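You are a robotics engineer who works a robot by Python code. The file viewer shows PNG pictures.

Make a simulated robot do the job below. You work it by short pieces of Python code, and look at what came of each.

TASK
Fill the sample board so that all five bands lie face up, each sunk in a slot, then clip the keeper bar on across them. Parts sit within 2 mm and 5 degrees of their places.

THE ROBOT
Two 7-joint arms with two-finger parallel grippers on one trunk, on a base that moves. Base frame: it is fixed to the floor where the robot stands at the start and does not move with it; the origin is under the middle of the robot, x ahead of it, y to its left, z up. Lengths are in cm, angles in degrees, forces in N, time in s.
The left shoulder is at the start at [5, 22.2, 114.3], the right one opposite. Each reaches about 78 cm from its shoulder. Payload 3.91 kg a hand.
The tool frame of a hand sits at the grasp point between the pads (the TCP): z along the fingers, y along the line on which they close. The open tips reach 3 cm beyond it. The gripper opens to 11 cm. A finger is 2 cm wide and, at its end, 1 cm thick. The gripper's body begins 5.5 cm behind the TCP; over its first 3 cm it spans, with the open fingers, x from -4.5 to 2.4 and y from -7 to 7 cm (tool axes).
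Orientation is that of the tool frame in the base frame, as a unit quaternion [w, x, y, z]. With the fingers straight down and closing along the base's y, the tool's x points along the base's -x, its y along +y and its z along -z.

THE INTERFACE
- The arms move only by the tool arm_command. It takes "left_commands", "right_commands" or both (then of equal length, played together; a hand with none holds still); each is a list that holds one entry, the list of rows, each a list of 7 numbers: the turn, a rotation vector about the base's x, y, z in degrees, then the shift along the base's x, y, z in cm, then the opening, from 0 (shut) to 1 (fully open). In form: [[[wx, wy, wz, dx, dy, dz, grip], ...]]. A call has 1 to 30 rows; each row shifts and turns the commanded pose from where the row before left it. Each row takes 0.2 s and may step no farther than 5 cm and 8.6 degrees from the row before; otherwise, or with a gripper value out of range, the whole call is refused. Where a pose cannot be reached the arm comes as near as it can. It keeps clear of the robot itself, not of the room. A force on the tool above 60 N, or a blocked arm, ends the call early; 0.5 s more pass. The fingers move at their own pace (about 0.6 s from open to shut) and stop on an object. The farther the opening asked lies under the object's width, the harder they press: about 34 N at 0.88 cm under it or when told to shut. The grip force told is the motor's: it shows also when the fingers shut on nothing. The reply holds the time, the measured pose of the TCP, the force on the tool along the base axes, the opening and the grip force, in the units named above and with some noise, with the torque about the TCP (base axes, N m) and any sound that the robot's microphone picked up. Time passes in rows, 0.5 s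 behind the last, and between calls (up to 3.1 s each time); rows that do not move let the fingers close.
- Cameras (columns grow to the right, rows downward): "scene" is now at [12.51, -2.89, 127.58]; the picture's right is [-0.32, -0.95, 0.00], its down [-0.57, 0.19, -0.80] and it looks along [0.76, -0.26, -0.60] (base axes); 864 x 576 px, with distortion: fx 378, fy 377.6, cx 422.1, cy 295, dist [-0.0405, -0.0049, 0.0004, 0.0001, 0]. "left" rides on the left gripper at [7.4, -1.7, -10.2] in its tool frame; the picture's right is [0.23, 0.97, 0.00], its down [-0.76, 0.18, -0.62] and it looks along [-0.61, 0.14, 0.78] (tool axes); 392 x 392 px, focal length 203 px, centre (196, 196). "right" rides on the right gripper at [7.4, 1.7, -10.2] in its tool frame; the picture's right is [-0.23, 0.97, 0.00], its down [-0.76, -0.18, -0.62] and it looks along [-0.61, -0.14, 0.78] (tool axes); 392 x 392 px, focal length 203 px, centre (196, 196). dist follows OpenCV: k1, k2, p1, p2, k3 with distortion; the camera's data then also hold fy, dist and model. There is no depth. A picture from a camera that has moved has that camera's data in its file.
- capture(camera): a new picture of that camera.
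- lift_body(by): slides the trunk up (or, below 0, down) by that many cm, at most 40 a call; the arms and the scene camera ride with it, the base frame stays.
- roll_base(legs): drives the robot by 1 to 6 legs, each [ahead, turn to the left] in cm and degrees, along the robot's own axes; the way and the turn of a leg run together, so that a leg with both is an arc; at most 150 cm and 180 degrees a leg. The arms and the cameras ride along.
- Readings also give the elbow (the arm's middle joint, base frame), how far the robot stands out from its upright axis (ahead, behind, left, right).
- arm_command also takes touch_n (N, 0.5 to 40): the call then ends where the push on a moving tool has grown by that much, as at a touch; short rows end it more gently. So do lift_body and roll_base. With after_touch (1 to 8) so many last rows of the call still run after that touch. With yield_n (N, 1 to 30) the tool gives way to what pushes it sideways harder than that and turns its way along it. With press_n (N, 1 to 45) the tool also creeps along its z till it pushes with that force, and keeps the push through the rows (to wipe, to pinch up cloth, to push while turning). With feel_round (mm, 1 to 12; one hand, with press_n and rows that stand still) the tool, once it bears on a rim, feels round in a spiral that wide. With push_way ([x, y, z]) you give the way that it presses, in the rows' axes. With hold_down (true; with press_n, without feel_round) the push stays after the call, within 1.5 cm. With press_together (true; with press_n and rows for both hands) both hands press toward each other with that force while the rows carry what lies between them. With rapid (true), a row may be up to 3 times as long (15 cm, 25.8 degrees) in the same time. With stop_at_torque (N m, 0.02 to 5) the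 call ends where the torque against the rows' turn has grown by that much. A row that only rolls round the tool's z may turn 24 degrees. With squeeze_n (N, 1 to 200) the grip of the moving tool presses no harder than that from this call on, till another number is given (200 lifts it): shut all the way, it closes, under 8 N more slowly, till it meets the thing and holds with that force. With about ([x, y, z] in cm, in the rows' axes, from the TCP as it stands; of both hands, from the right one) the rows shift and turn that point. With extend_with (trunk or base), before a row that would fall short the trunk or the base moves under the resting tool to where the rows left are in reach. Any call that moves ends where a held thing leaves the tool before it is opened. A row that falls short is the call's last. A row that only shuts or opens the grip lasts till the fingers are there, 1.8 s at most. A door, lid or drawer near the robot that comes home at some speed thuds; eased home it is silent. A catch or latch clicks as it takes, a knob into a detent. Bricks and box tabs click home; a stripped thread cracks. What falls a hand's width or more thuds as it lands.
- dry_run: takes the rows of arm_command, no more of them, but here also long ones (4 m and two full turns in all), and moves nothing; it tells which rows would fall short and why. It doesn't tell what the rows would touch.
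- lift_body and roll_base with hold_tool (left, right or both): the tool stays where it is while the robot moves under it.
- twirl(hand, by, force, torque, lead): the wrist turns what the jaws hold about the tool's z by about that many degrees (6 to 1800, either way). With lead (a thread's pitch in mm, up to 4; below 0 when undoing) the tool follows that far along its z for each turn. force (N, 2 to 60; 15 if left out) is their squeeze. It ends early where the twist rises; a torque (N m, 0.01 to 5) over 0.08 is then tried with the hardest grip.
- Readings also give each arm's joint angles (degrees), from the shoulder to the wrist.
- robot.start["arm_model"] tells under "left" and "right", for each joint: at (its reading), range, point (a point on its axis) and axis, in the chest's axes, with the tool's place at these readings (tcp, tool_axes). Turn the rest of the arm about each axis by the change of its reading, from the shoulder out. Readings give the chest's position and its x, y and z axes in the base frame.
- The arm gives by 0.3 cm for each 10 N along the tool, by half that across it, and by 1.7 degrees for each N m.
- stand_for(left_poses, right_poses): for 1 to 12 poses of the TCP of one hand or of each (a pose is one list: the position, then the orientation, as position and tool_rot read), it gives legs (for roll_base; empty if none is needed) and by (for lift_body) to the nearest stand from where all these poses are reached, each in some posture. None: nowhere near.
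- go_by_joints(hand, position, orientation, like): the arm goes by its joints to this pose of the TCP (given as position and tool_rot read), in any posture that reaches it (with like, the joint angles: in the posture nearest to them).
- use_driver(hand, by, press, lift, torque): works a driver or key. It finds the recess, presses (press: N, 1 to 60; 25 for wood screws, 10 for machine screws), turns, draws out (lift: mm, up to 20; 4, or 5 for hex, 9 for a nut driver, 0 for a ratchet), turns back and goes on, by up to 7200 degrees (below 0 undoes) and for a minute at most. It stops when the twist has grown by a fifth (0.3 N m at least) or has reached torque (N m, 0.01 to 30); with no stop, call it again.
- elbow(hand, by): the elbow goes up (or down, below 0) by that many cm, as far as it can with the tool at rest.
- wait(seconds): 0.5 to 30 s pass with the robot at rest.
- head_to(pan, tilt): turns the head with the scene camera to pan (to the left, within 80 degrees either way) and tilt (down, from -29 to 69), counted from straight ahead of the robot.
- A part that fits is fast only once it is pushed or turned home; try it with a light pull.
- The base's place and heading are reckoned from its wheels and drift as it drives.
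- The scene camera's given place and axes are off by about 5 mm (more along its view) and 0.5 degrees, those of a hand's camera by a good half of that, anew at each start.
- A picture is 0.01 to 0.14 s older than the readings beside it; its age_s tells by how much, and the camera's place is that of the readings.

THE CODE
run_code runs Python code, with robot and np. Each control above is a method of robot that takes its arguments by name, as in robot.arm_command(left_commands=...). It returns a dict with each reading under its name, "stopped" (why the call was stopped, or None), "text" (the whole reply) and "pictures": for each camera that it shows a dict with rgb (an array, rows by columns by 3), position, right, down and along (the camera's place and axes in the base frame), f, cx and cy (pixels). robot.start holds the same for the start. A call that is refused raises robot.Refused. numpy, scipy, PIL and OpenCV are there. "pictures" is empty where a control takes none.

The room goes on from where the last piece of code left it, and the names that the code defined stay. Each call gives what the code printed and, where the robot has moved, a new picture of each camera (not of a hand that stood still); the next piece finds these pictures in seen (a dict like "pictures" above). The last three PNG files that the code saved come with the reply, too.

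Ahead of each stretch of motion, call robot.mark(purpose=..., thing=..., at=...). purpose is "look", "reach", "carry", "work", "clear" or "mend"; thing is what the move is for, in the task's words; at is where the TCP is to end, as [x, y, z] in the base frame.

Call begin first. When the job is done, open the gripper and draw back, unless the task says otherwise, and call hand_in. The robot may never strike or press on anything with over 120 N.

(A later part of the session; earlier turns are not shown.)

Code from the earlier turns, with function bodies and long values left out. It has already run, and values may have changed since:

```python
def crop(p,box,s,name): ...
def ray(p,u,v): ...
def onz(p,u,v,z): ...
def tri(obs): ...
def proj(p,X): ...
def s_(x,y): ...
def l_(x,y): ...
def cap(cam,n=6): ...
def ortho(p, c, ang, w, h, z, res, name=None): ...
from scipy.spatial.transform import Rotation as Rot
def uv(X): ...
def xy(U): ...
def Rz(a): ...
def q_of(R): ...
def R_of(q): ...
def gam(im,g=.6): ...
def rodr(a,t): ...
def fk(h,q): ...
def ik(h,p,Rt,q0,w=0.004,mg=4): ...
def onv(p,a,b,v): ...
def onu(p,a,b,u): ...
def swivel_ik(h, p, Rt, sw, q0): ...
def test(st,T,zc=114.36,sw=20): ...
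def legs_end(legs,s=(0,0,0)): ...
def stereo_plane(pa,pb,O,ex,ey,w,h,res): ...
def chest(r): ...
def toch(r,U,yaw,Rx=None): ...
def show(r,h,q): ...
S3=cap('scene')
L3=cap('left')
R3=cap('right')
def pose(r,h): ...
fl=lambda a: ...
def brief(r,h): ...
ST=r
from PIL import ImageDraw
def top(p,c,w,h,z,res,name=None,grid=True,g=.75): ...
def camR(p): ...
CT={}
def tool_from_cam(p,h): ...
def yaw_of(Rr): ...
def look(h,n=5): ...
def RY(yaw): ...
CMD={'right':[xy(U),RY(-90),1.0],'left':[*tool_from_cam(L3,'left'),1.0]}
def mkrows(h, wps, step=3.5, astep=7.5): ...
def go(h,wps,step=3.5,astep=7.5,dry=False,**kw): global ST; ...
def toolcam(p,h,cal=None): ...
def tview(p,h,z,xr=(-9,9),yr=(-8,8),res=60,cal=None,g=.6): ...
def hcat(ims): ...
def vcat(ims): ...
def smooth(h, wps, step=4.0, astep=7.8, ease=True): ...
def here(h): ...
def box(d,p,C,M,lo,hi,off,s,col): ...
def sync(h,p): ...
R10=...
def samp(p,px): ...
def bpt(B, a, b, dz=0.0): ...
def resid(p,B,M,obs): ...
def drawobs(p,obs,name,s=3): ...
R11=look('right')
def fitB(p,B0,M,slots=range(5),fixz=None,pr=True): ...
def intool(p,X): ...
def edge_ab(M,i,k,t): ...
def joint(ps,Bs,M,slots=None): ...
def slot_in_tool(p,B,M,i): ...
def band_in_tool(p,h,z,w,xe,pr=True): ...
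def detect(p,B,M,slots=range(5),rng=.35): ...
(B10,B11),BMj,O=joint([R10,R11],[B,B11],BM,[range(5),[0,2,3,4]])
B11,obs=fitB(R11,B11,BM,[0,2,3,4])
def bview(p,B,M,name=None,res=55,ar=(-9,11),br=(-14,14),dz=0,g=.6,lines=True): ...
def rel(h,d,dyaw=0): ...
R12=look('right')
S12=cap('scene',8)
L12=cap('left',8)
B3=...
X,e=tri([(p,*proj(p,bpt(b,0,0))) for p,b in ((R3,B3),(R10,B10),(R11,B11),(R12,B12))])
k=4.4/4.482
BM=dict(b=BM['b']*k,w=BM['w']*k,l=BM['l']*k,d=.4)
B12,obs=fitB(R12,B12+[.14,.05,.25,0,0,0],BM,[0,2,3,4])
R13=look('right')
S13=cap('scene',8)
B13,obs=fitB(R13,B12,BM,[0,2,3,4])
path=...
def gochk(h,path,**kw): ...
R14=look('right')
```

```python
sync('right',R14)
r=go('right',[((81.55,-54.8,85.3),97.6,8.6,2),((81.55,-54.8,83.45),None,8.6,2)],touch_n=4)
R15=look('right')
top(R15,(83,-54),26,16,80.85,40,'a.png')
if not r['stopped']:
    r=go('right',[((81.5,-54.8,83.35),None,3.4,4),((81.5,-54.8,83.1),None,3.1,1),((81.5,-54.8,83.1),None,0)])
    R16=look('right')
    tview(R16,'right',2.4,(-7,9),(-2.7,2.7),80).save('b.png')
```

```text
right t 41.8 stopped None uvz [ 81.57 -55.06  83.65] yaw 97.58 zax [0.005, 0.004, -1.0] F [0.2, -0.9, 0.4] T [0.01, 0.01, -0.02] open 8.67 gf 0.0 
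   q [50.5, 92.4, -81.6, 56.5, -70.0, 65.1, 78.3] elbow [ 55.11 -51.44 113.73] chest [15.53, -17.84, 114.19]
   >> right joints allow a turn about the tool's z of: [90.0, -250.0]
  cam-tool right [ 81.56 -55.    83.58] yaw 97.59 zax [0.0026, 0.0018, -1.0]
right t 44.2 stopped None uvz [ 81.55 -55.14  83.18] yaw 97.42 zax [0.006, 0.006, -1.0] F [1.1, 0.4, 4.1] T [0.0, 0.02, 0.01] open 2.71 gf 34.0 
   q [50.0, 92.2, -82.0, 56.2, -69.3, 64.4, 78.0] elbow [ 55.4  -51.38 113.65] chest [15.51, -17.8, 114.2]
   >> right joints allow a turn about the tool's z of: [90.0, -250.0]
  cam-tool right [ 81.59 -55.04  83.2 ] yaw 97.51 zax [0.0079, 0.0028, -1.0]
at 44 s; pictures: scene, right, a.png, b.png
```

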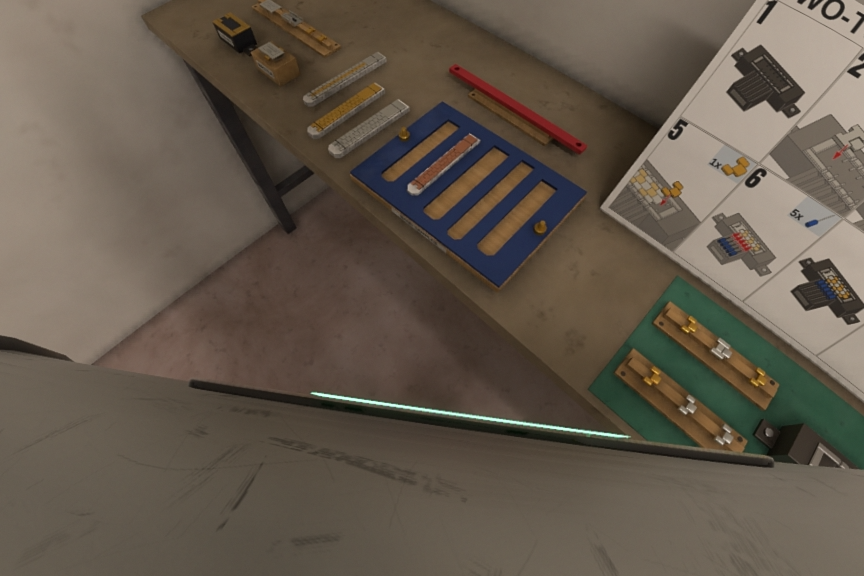

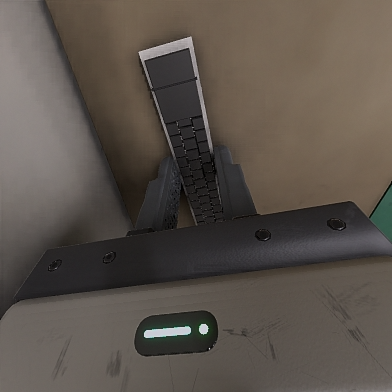

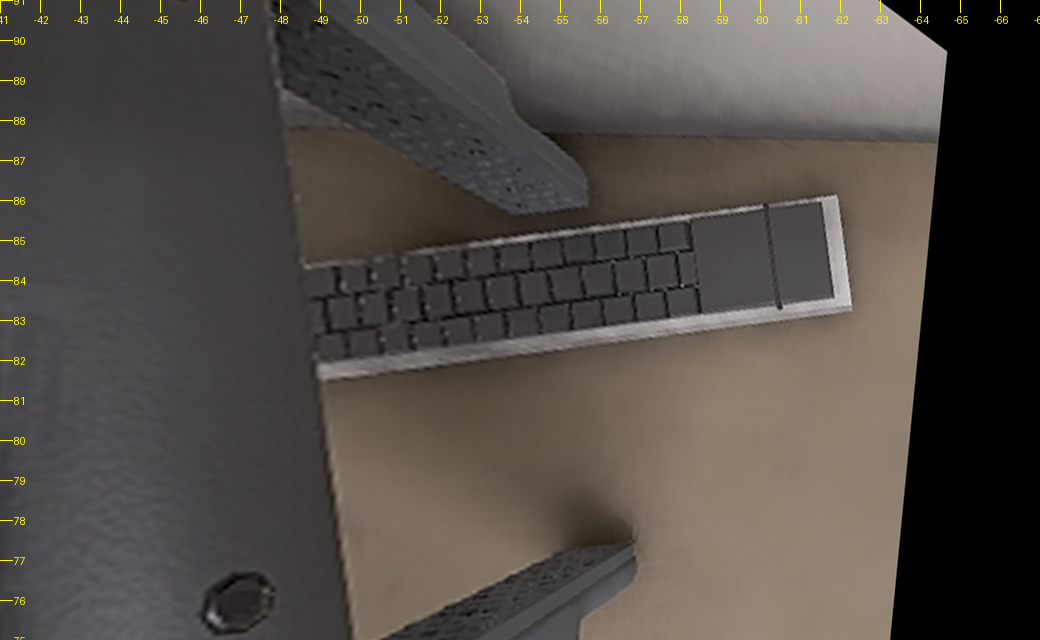

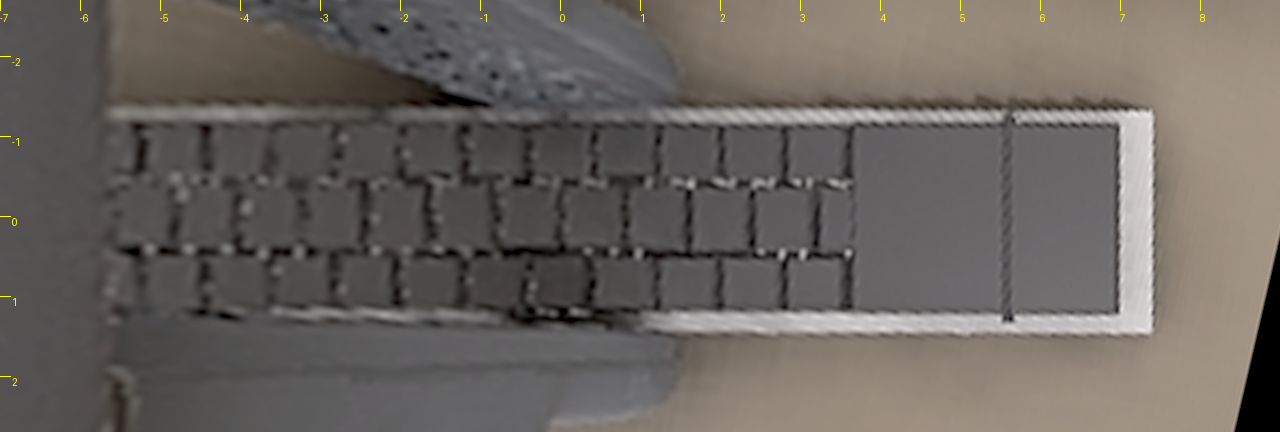

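```python
sync('right',R16)
robot.mark(purpose="carry",thing="black band",at=fl(xy((58.3,14.85,84.9))))
path=smooth('right',[(here('right'),-262.4,0),((81,-55.2,86.3),-262.4,0),((73,-55.5,88.7),-262,0),((65.5,-51,89.3),-258,0),((63.2,-40,89.7),-250,0),((62,-20,90),-228,0),((60,-2,89.7),-202,0),((58.5,10.5,88.2),-182,0),((58.3,14.85,85.7),-179.1,0)],step=3.6)
print(len(path))
r=gochk('right',path)
R17=look('right')
B17,obs=fitB(R17,B12,BM,[0,3,4]);slot_in_tool(R17,B17,BM,2);band_in_tool(R17,'right',2.4,2.8,7.42)
bview(R17,B17,BM,'a.png',res=50,ar=(-9,11),br=(-14,14));drawobs(R17,obs,'b.png')
```

```text
26
right t 49.8 stopped None uvz [58.18 14.9  85.74] yaw 181.10 zax [0.005, 0.007, -1.0] F [0.0, 0.4, -1.0] T [0.01, -0.03, -0.01] open 2.71 gf 33.7 
   q [67.3, 9.4, -75.3, 76.6, -114.6, 94.2, 98.4] elbow [ 60.94 -13.66 102.95] chest [15.53, -17.83, 114.21]
   >> right joints allow a turn about the tool's z of: [90.0, -270.0]
  cam-tool right [58.17 14.92 85.83] yaw -179.00 zax [0.0051, 0.0039, -1.0]
  board 206 res 0.12 [57.7885, 14.8095, 81.7036, 0.8809, -0.0007, 0.0023]
  slot 3 sq end [7.597, 0.139, 4.17] mid [-0.404, 0.122, 4.122] round end [-8.405, 0.105, 4.075]
  band {-1: [-1.364, -1.338, -1.323, -1.317], 1: [1.179, 1.457, 1.462, 1.474], 'x': 7.406}
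at 50 s; pictures: scene, right, a.png, b.png
```

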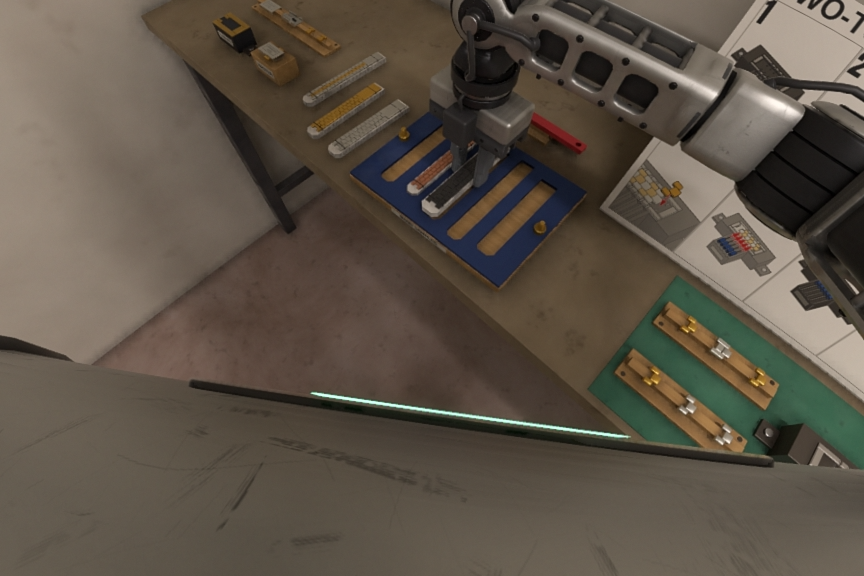

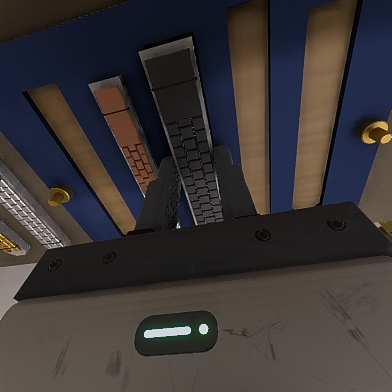

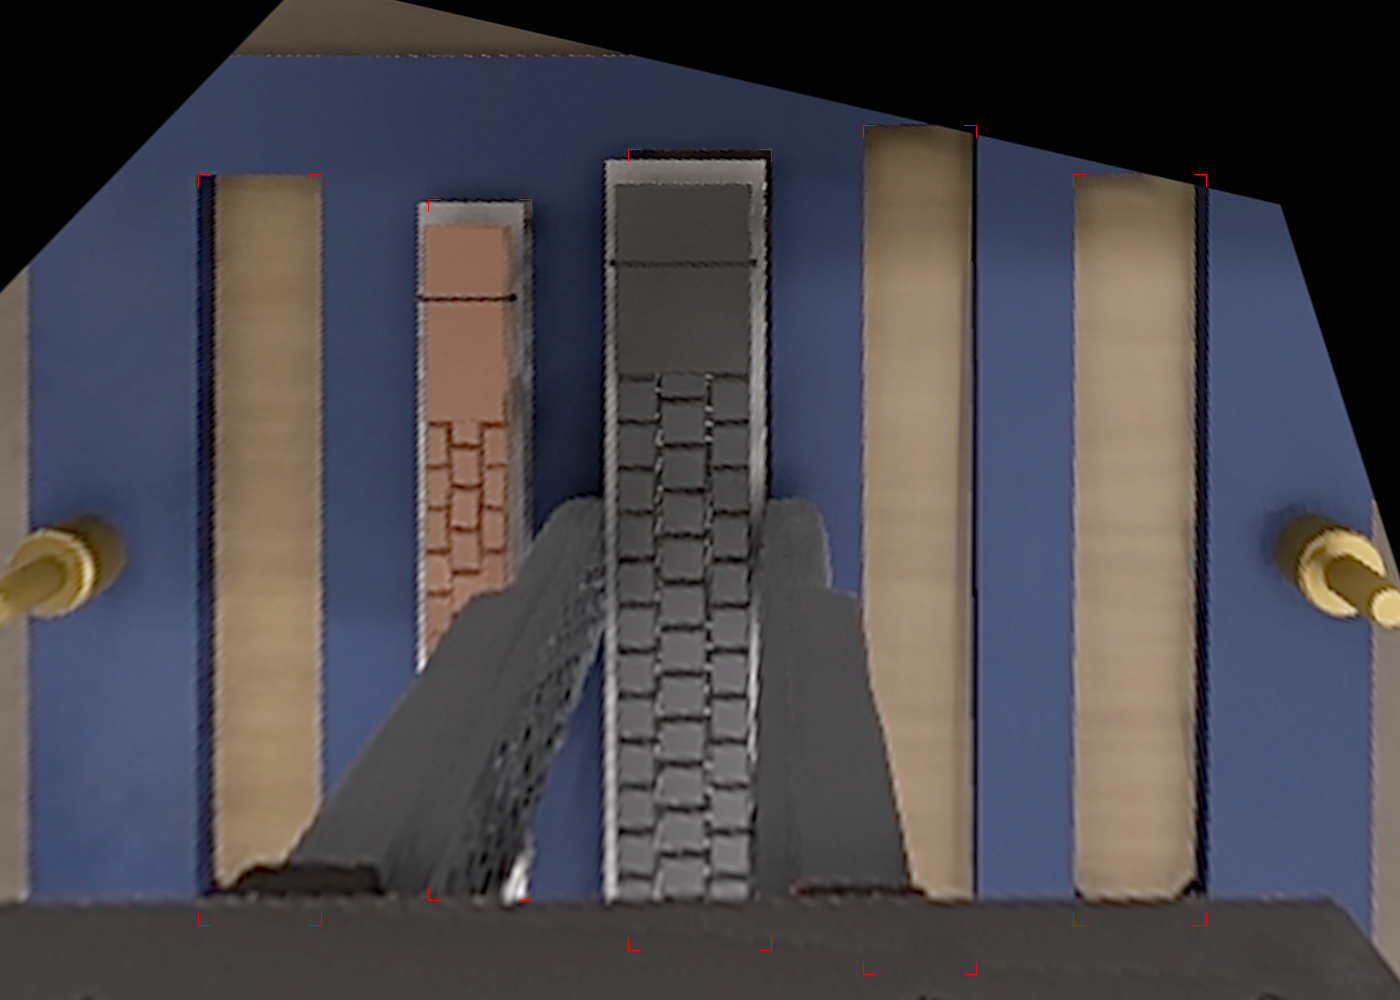

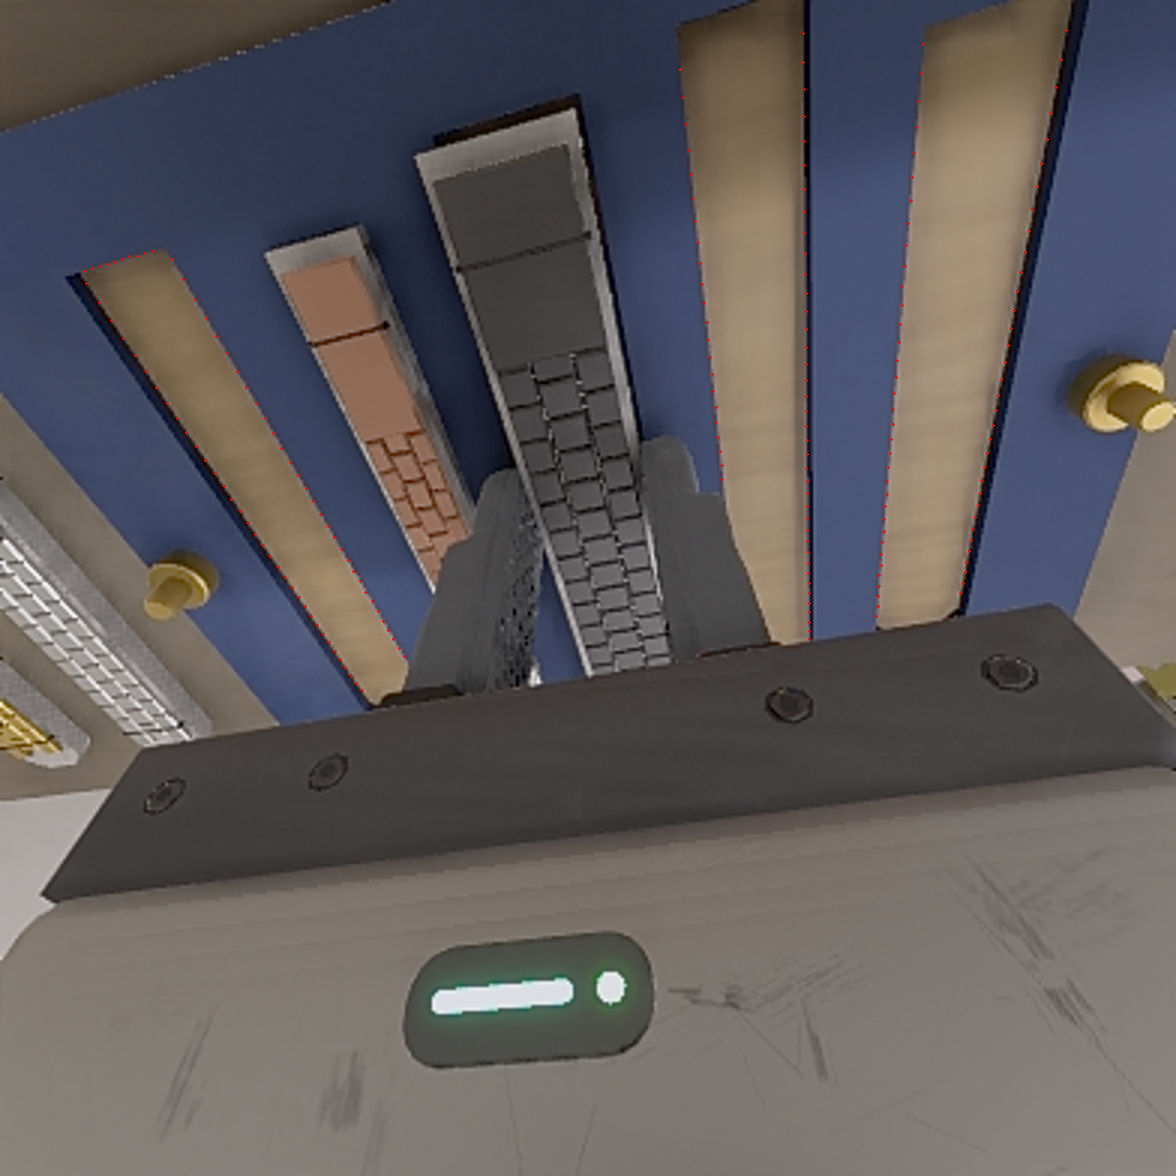

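```python
U1,Rn=rel('right',(.12,-.09,-.45),.15);U2,_=rel('right',(.12,-.09,-1.25))
r=go('right',[(U1,Rn,0,2),(U2,None,0,8)],touch_n=2.5)
R18=look('right')
B18,obs=fitB(R18,B17,BM,[0,3,4]);slot_in_tool(R18,B18,BM,2);band_in_tool(R18,'right',2.4,2.8,7.42)
bview(R18,B18,BM,'a.png',res=70,ar=(-7,10),br=(-7,7));
```

```text
right t 51.7 stopped stopped in row 7 (right hand): the force on the tool changed by as much as was asked; the commanded pose now lies on the row's line, as far along as the tool got uvz [58.47 14.89 84.81] yaw 180.99 zax [-0.002, 0.002, -1.0] F [-0.1, -0.2, 0.6] T [-0.04, -0.01, 0.01] open 2.71 gf 34.1 
   q [66.8, 9.4, -75.6, 75.5, -114.7, 93.5, 97.6] elbow [ 60.76 -13.98 102.96] chest [15.53, -17.84, 114.21]
   >> right joints allow a turn about the tool's z of: [100.0, -270.0]
   >> stopped in row 7 (right hand): the force on the tool changed by as much as was asked; the commanded pose now lies on the row's line, as far along as the tool got
  cam-tool right [58.4  14.88 84.96] yaw -179.21 zax [-0.0017, 0.0005, -1.0]
  board 205 res 0.14 [57.8133, 14.8581, 81.6032, 0.7619, -0.0014, 0.004]
  slot 3 sq end [7.421, 0.017, 3.359] mid [-0.58, 0.013, 3.361] round end [-8.581, 0.008, 3.364]
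  band {-1: [-1.367, -1.341, -1.322, -1.317], 1: [1.187, 1.445, 1.453, 1.466], 'x': 7.404}
at 52 s; pictures: scene, right, a.png
```

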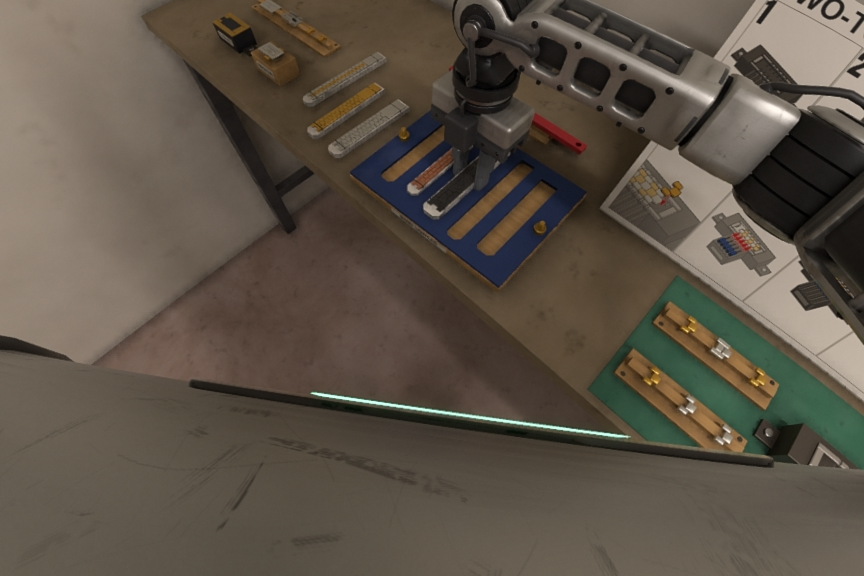

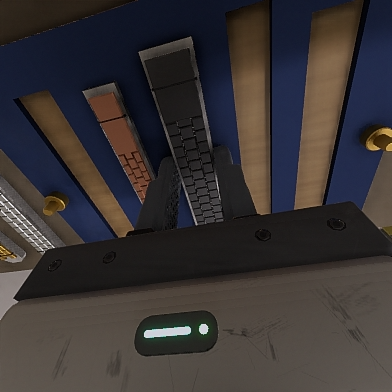

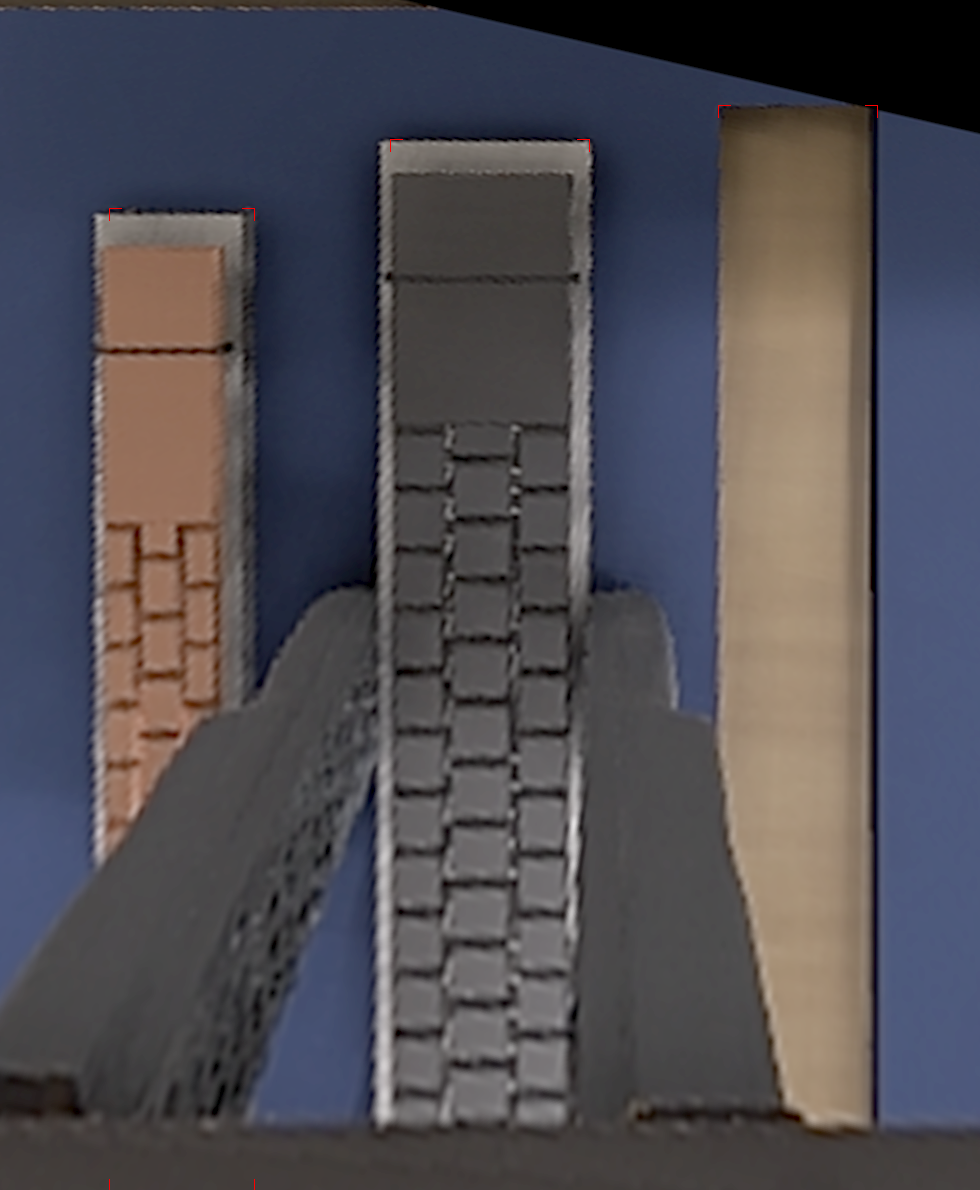

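```python
U1,Rn=rel('right',(-.09,.03,0.0),.15)
r=go('right',[(U1,Rn,0,1)])
R19=look('right')
B19,obs=fitB(R19,B18,BM,[0,3,4]);a,c,e=slot_in_tool(R19,B19,BM,2);bb=band_in_tool(R19,'right',2.4,2.8,7.42)
S19=cap('scene',8)
if .035<a[0]-bb['x']<.14 and abs(c[1]-.035)<.04:
    robot.mark(purpose="clear",thing="black band",at=fl(xy((58.3,14.85,89))))
    r=go('right',[(here('right'),None,3.5)])
R20=look('right');S20=cap('scene',8)
B20,obs=fitB(R20,B19,BM,[0,3,4])
hcat([bview(R19,B19,BM,res=60,ar=(-7,10),br=(-3,7)),bview(R20,B20,BM,res=60,ar=(-7,10),br=(-3,7))]).save('a.png')
crop(S20,(380,120,530,240),7,'b.png')
```

```text
right t 52.2 stopped None uvz [58.43 14.89 84.81] yaw 180.99 zax [-0.0, 0.002, -1.0] F [1.6, -1.3, 0.9] T [-0.06, -0.04, -0.01] open 2.71 gf 33.9 
   q [66.8, 9.4, -75.7, 75.6, -114.8, 93.5, 97.8] elbow [ 60.76 -13.98 102.96] chest [15.55, -17.84, 114.21]
   >> right joints allow a turn about the tool's z of: [100.0, -270.0]
  cam-tool right [58.36 14.88 84.96] yaw -179.23 zax [-0.0003, 0.0006, -1.0]
  board 203 res 0.14 [57.8169, 14.8551, 81.602, 0.7533, -0.0014, 0.0045]
  slot 3 sq end [7.455, 0.019, 3.37] mid [-0.546, 0.016, 3.361] round end [-8.546, 0.013, 3.352]
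  band {-1: [-1.37, -1.342, -1.321, -1.317], 1: [1.193, 1.445, 1.453, 1.465], 'x': 7.405}
right t 52.7 stopped None uvz [58.31 14.96 84.87] yaw 181.33 zax [-0.001, 0.004, -1.0] F [-0.7, -0.5, 0.4] T [0.01, 0.02, -0.03] open 3.54 gf 0.1 
   q [66.8, 9.2, -75.8, 75.5, -114.8, 93.5, 97.4] elbow [ 60.9 -13.7 103.1] chest [15.53, -17.84, 114.21]
   >> left_mean force: [-0.42, 0.09, -0.22]
   >> right_mean force: [1.08, -0.4, 0.21]
   >> right joints allow a turn about the tool's z of: [100.0, -270.0]
  cam-tool right [58.3  15.02 84.97] yaw -178.49 zax [0.0016, -0.0002, -1.0]
  board 195 res 0.13 [57.8605, 14.916, 81.604, 0.9616, 0.0006, 0.003]
at 53 s; pictures: scene, right, a.png, b.png
```

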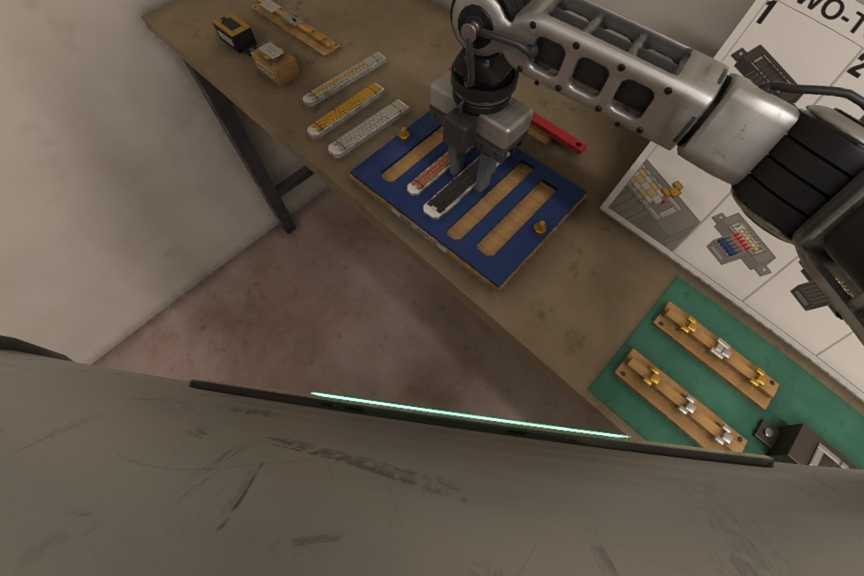

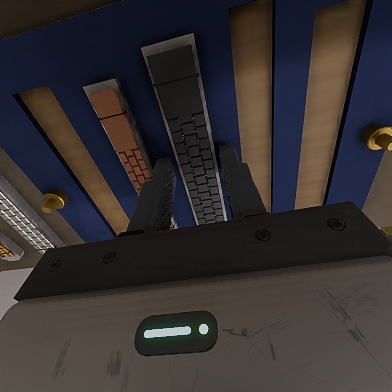

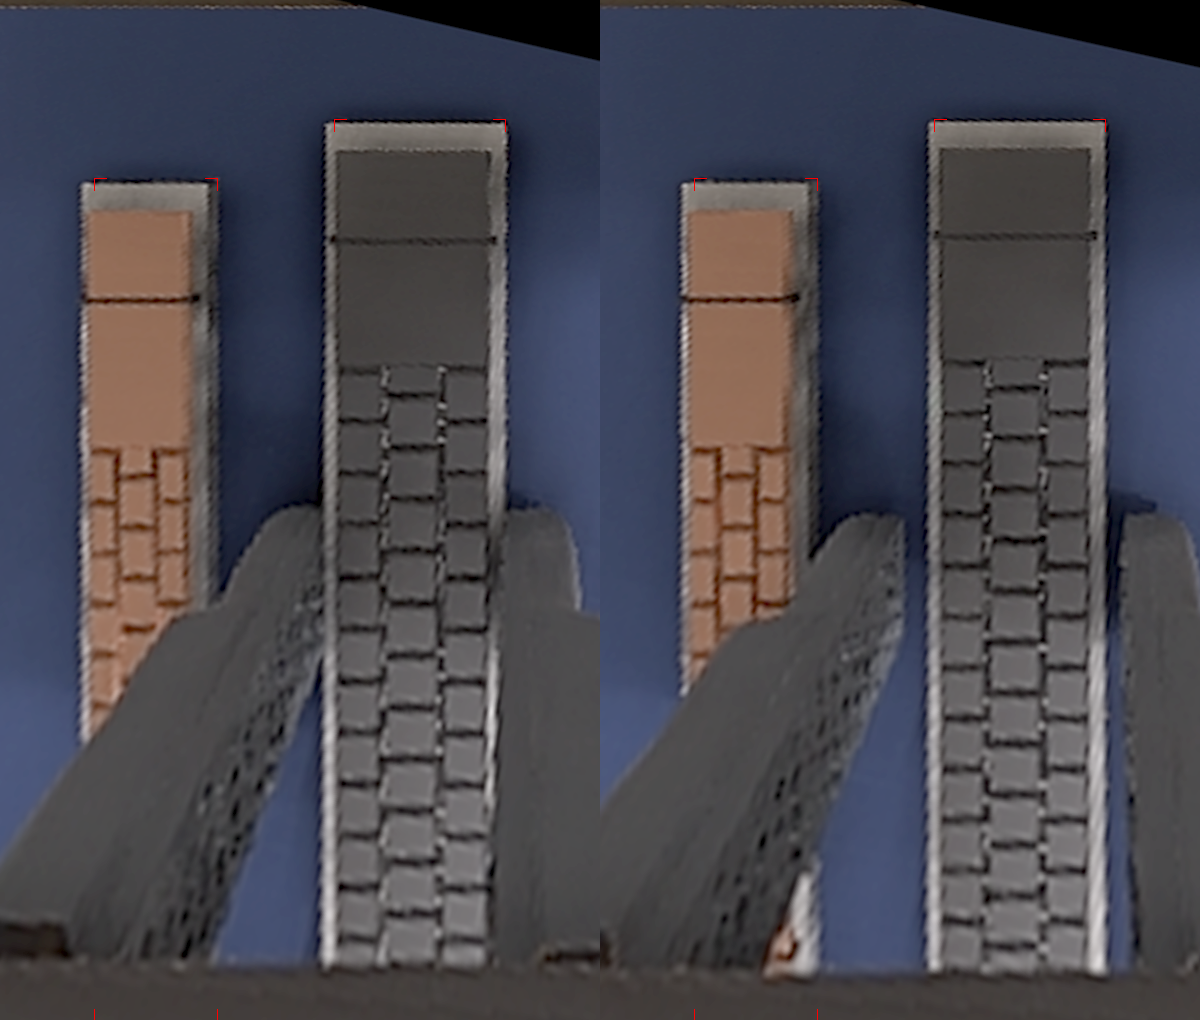

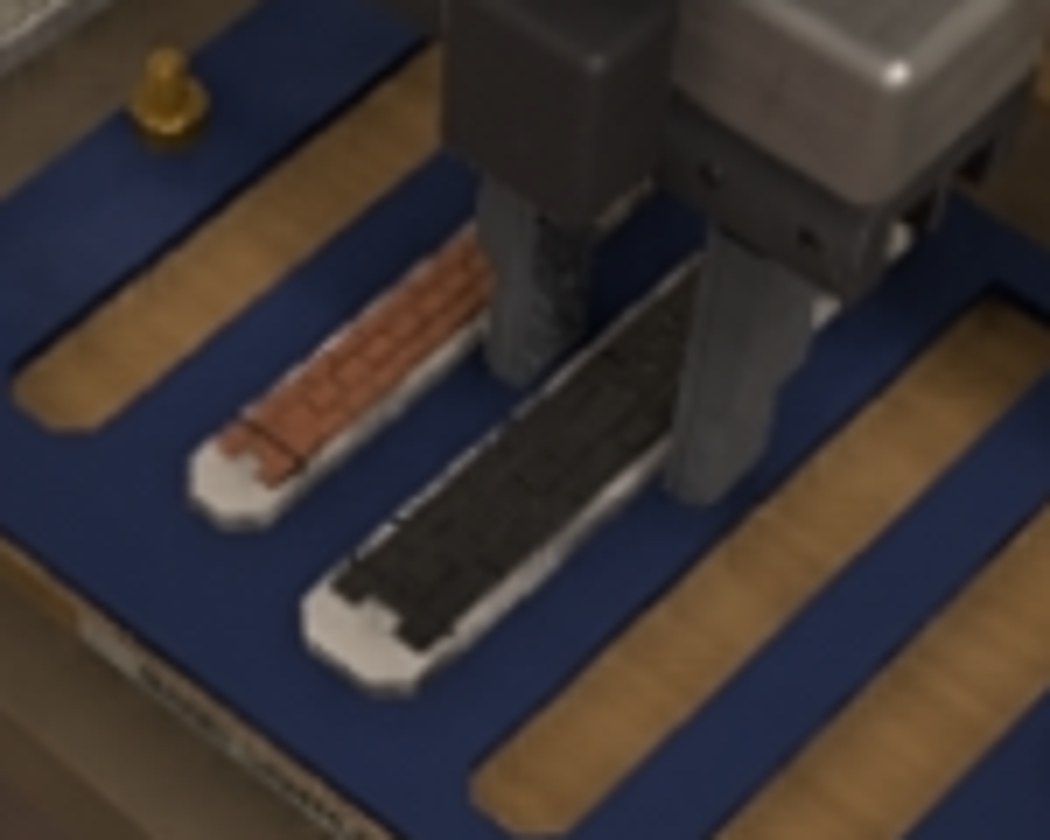

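```python
BL3,obs=fitB(L3,B12+[-.4,0,-1,0,0,0],BM);drawobs(L3,obs,'c.png',2)
Lx=look('left');sync('left',Lx);sync('right',R20);CMD['left'][1]=Lx['tool'][1]
c,A=chest(ST)
def rb(x,y,z): return uv(np.r_[(c+A@np.array([x,y,0]))[:2],z])
y0=yaw_of(CMD['left'][1])
pr=smooth('right',[(here('right'),-179,3.5),((58.3,14.5,88.5),-179,3.5),((59.5,3,95),-172,4),(rb(30,-29,101),-150,5)],step=2.0)
pl=smooth('left',[(here('left'),y0,11),(rb(38,28,110),y0+90,8),(rb(35.5,45.5,98),y0+180,5)],astep=8.3)
print(len(pr),len(pl))
rr,er=mkrows('right',pr,4.9,8.55);rl,el=mkrows('left',pl,4.9,8.55)
n=max(len(rr),len(rl))
rr+=[[0]*6+[rr[-1][6]]]*(n-len(rr));rl+=[[0]*6+[rl[-1][6]]]*(n-len(rl))
dr=robot.dry_run(left_commands=[rl],right_commands=[rr])['text'];print(dr)
if 'every row' in dr and 'short' not in dr:
    robot.mark(purpose="reach",thing="silver band",at=fl(xy((55.5,33,83.1))))
    r=robot.arm_command(left_commands=[rl],right_commands=[rr]);ST=r;CMD['left']=el;CMD['right']=er
    brief(r,'left');brief(r,'right')
    S21=cap('scene',8)
    if not r['stopped']:
        r=robot.roll_base(legs=[[0,-37]]);ST=r;brief(r,'left');brief(r,'right')
        L22=look('left');S22=cap('scene',8)
        top(L22,(58,30),40,26,80.85,30,'a.png');top(S21,(62,20),56,34,82,24,'b.png')
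```

```text
board 383 res 0.12 [57.7109, 14.8101, 82.1355, 1.2905, -0.0042, -0.0055]
  cam-tool left [ 44.99  19.06 112.02] yaw 36.23 zax [0.0001, -0.0009, -1.0]
21 23
every row is in reach
left t 57.8 stopped None uvz [21.79 44.77 98.11] yaw -143.94 zax [-0.0, -0.004, -1.0] F [-0.2, -0.1, 0.0] T [-0.01, 0.01, -0.03] open 5.16 gf 0.1 
   q [103.9, 88.9, -98.8, 106.0, -88.1, 95.0, 17.0] elbow [ -4.41  33.76 114.57] chest [15.53, -17.83, 114.28]
   >> left joints allow a turn about the tool's z of: [190.0, -150.0]
   >> right joints allow a turn about the tool's z of: [110.0, -230.0]
right t 57.8 stopped None uvz [ 61.2  -18.55 100.99] yaw -150.17 zax [-0.003, 0.003, -1.0] F [0.3, -0.2, 0.4] T [0.02, -0.02, -0.02] open 5.06 gf 0.1 
   q [77.5, 79.3, -62.7, 134.2, -80.8, 102.1, 61.6] elbow [ 60.05 -46.82 113.3 ] chest [15.53, -17.83, 114.28]
   >> left joints allow a turn about the tool's z of: [190.0, -150.0]
   >> right joints allow a turn about the tool's z of: [110.0, -230.0]
left t 60.0 stopped None uvz [55.44 32.58 97.97] yaw 179.59 zax [-0.006, -0.001, -1.0] F [0.8, -0.1, 1.0] T [-0.05, 0.04, -0.02] open 5.16 gf 0.1 
   q [103.9, 89.0, -98.7, 106.1, -88.2, 95.1, 16.9] elbow [ 27.44  39.09 114.54] chest [15.54, -17.82, 114.28]
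right t 60.0 stopped None uvz [ 49.85 -41.91 100.95] yaw 173.66 zax [-0.0, 0.004, -1.0] F [-0.9, 1.1, -0.6] T [0.01, -0.02, 0.0] open 5.06 gf 0.0 
   q [77.4, 79.3, -62.6, 134.2, -80.9, 102.1, 61.7] elbow [ 32.11 -63.95 113.66] chest [15.54, -17.82, 114.28]
  cam-tool left [55.41 32.61 98.07] yaw 179.64 zax [-0.0023, -0.0005, -1.0]
at 60 s; pictures: scene, right, left, c.png, a.png, b.png
```

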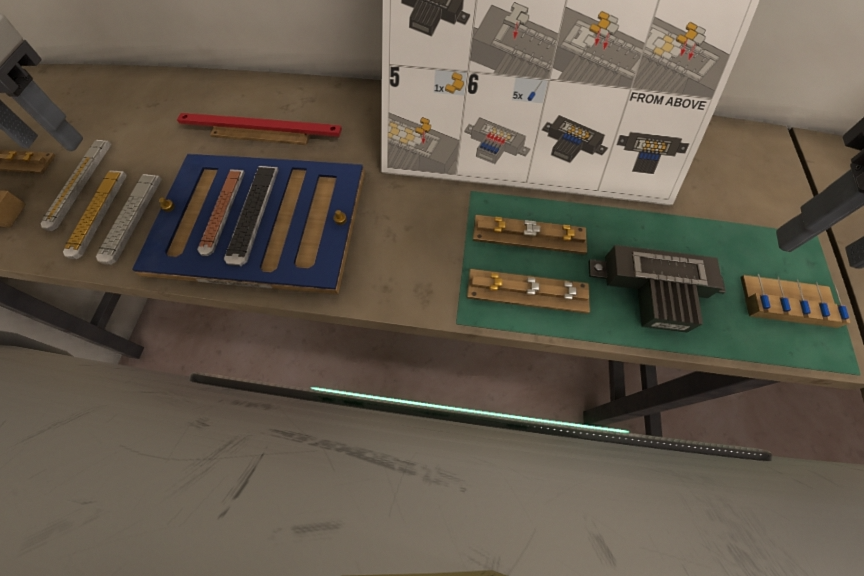

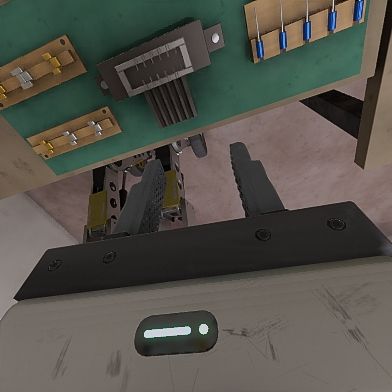

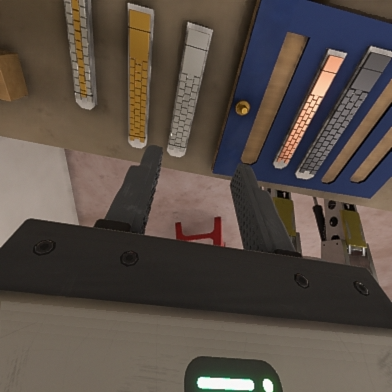

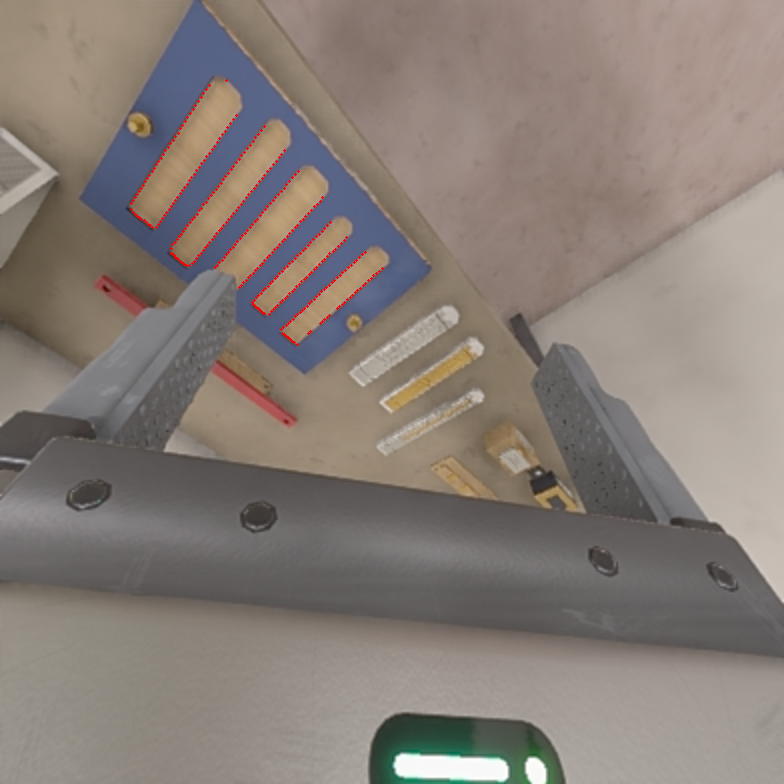

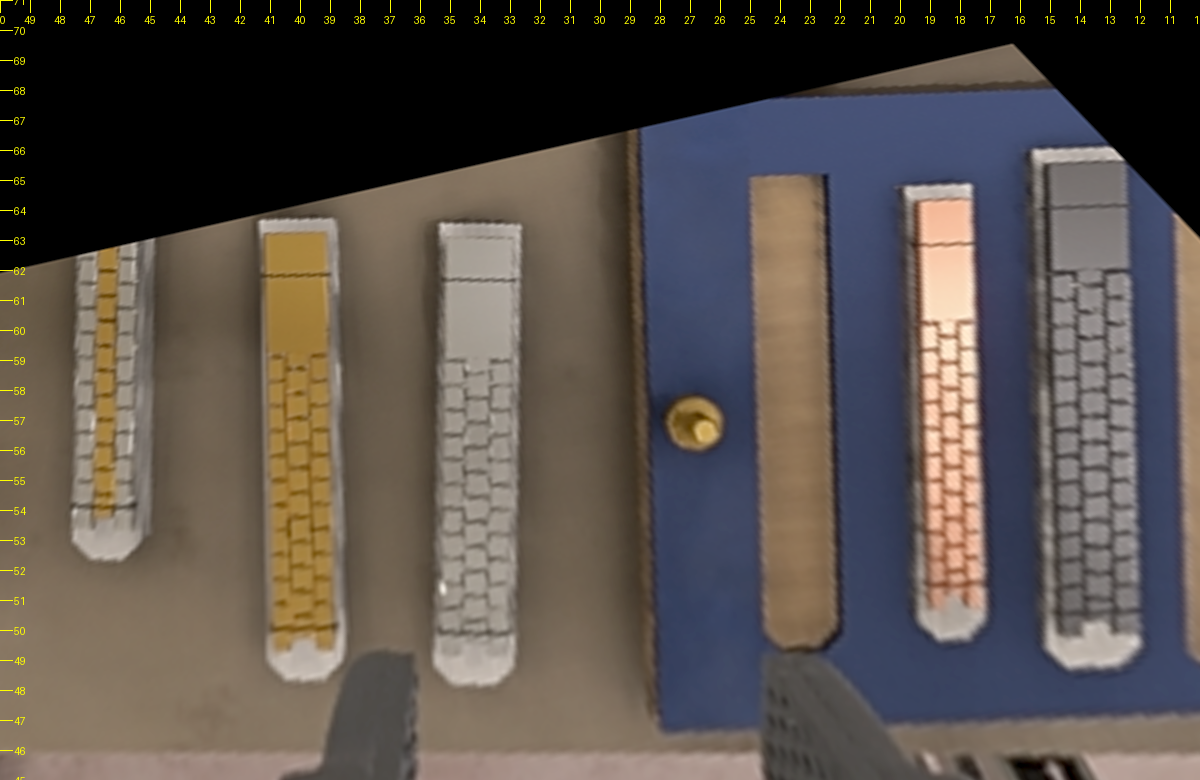

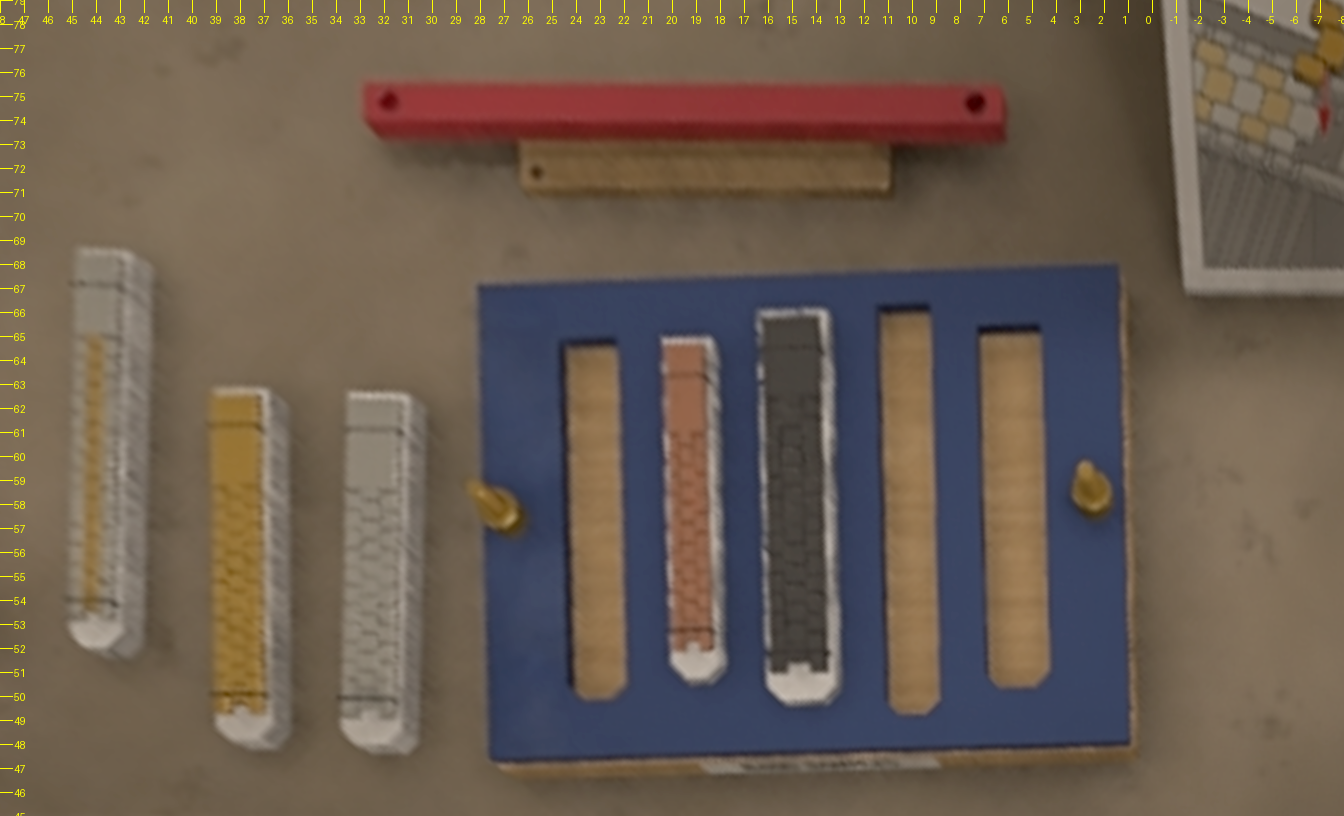

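```python
CT0={h:(CT[h][0].copy(),CT[h][1].copy()) for h in CT}
def tool_from_cam(p,h):
    Rt=camR(p)@CT0[h][1].T;return p['position']-Rt@CT0[h][0],Rot.from_matrix(Rt)
CT['left']=(np.array([7.06,-1.80,-9.39]),CT0['left'][1])
def recal(p,h):
    t,Rt=p['tool'];p['position']=t+Rt.apply(CT[h][0]);p['right'],p['down'],p['along']=(Rt.as_matrix()@CT[h][1]).T;return p
def look(h,n=5):
    p=cap(h,n);p['tool']=tool_from_cam(p,h);p['h']=h;recal(p,h)
    print('  cam-tool',h,uv(p['tool'][0]),'yaw %.2f'%yaw_of(p['tool'][1]),'zax',uv(p['tool'][1].as_matrix()[:,2]).round(4).tolist())
    return p
recal(L22,'left')
B22,obs=fitB(L22,[57.9,15.3,81.6,1.8,0,0],BM,[0,3,4])
top(L22,(58,30),40,26,80.85,36,'a.png')
im=tview(L22,'left',3.0,(-2.5,2),(-5,5),75,g=.5);d=ImageDraw.Draw(im)
for s in (-1,1):
    for x in (-1,0,1):
        a,b=(x+2.5)*75,(s*5.16/2+5)*75;d.ellipse([a-2,b-2,a+2,b+2],fill='red')
im.save('b.png')
bview(L22,B22,BM,'c.png',res=40,ar=(-12,12),br=(-15,15));
```

```text
board 192 res 0.06 [57.5152, 15.3647, 81.6086, 1.9635, 0.007, 0.0]
at 60 s; pictures: a.png, b.png, c.png
```

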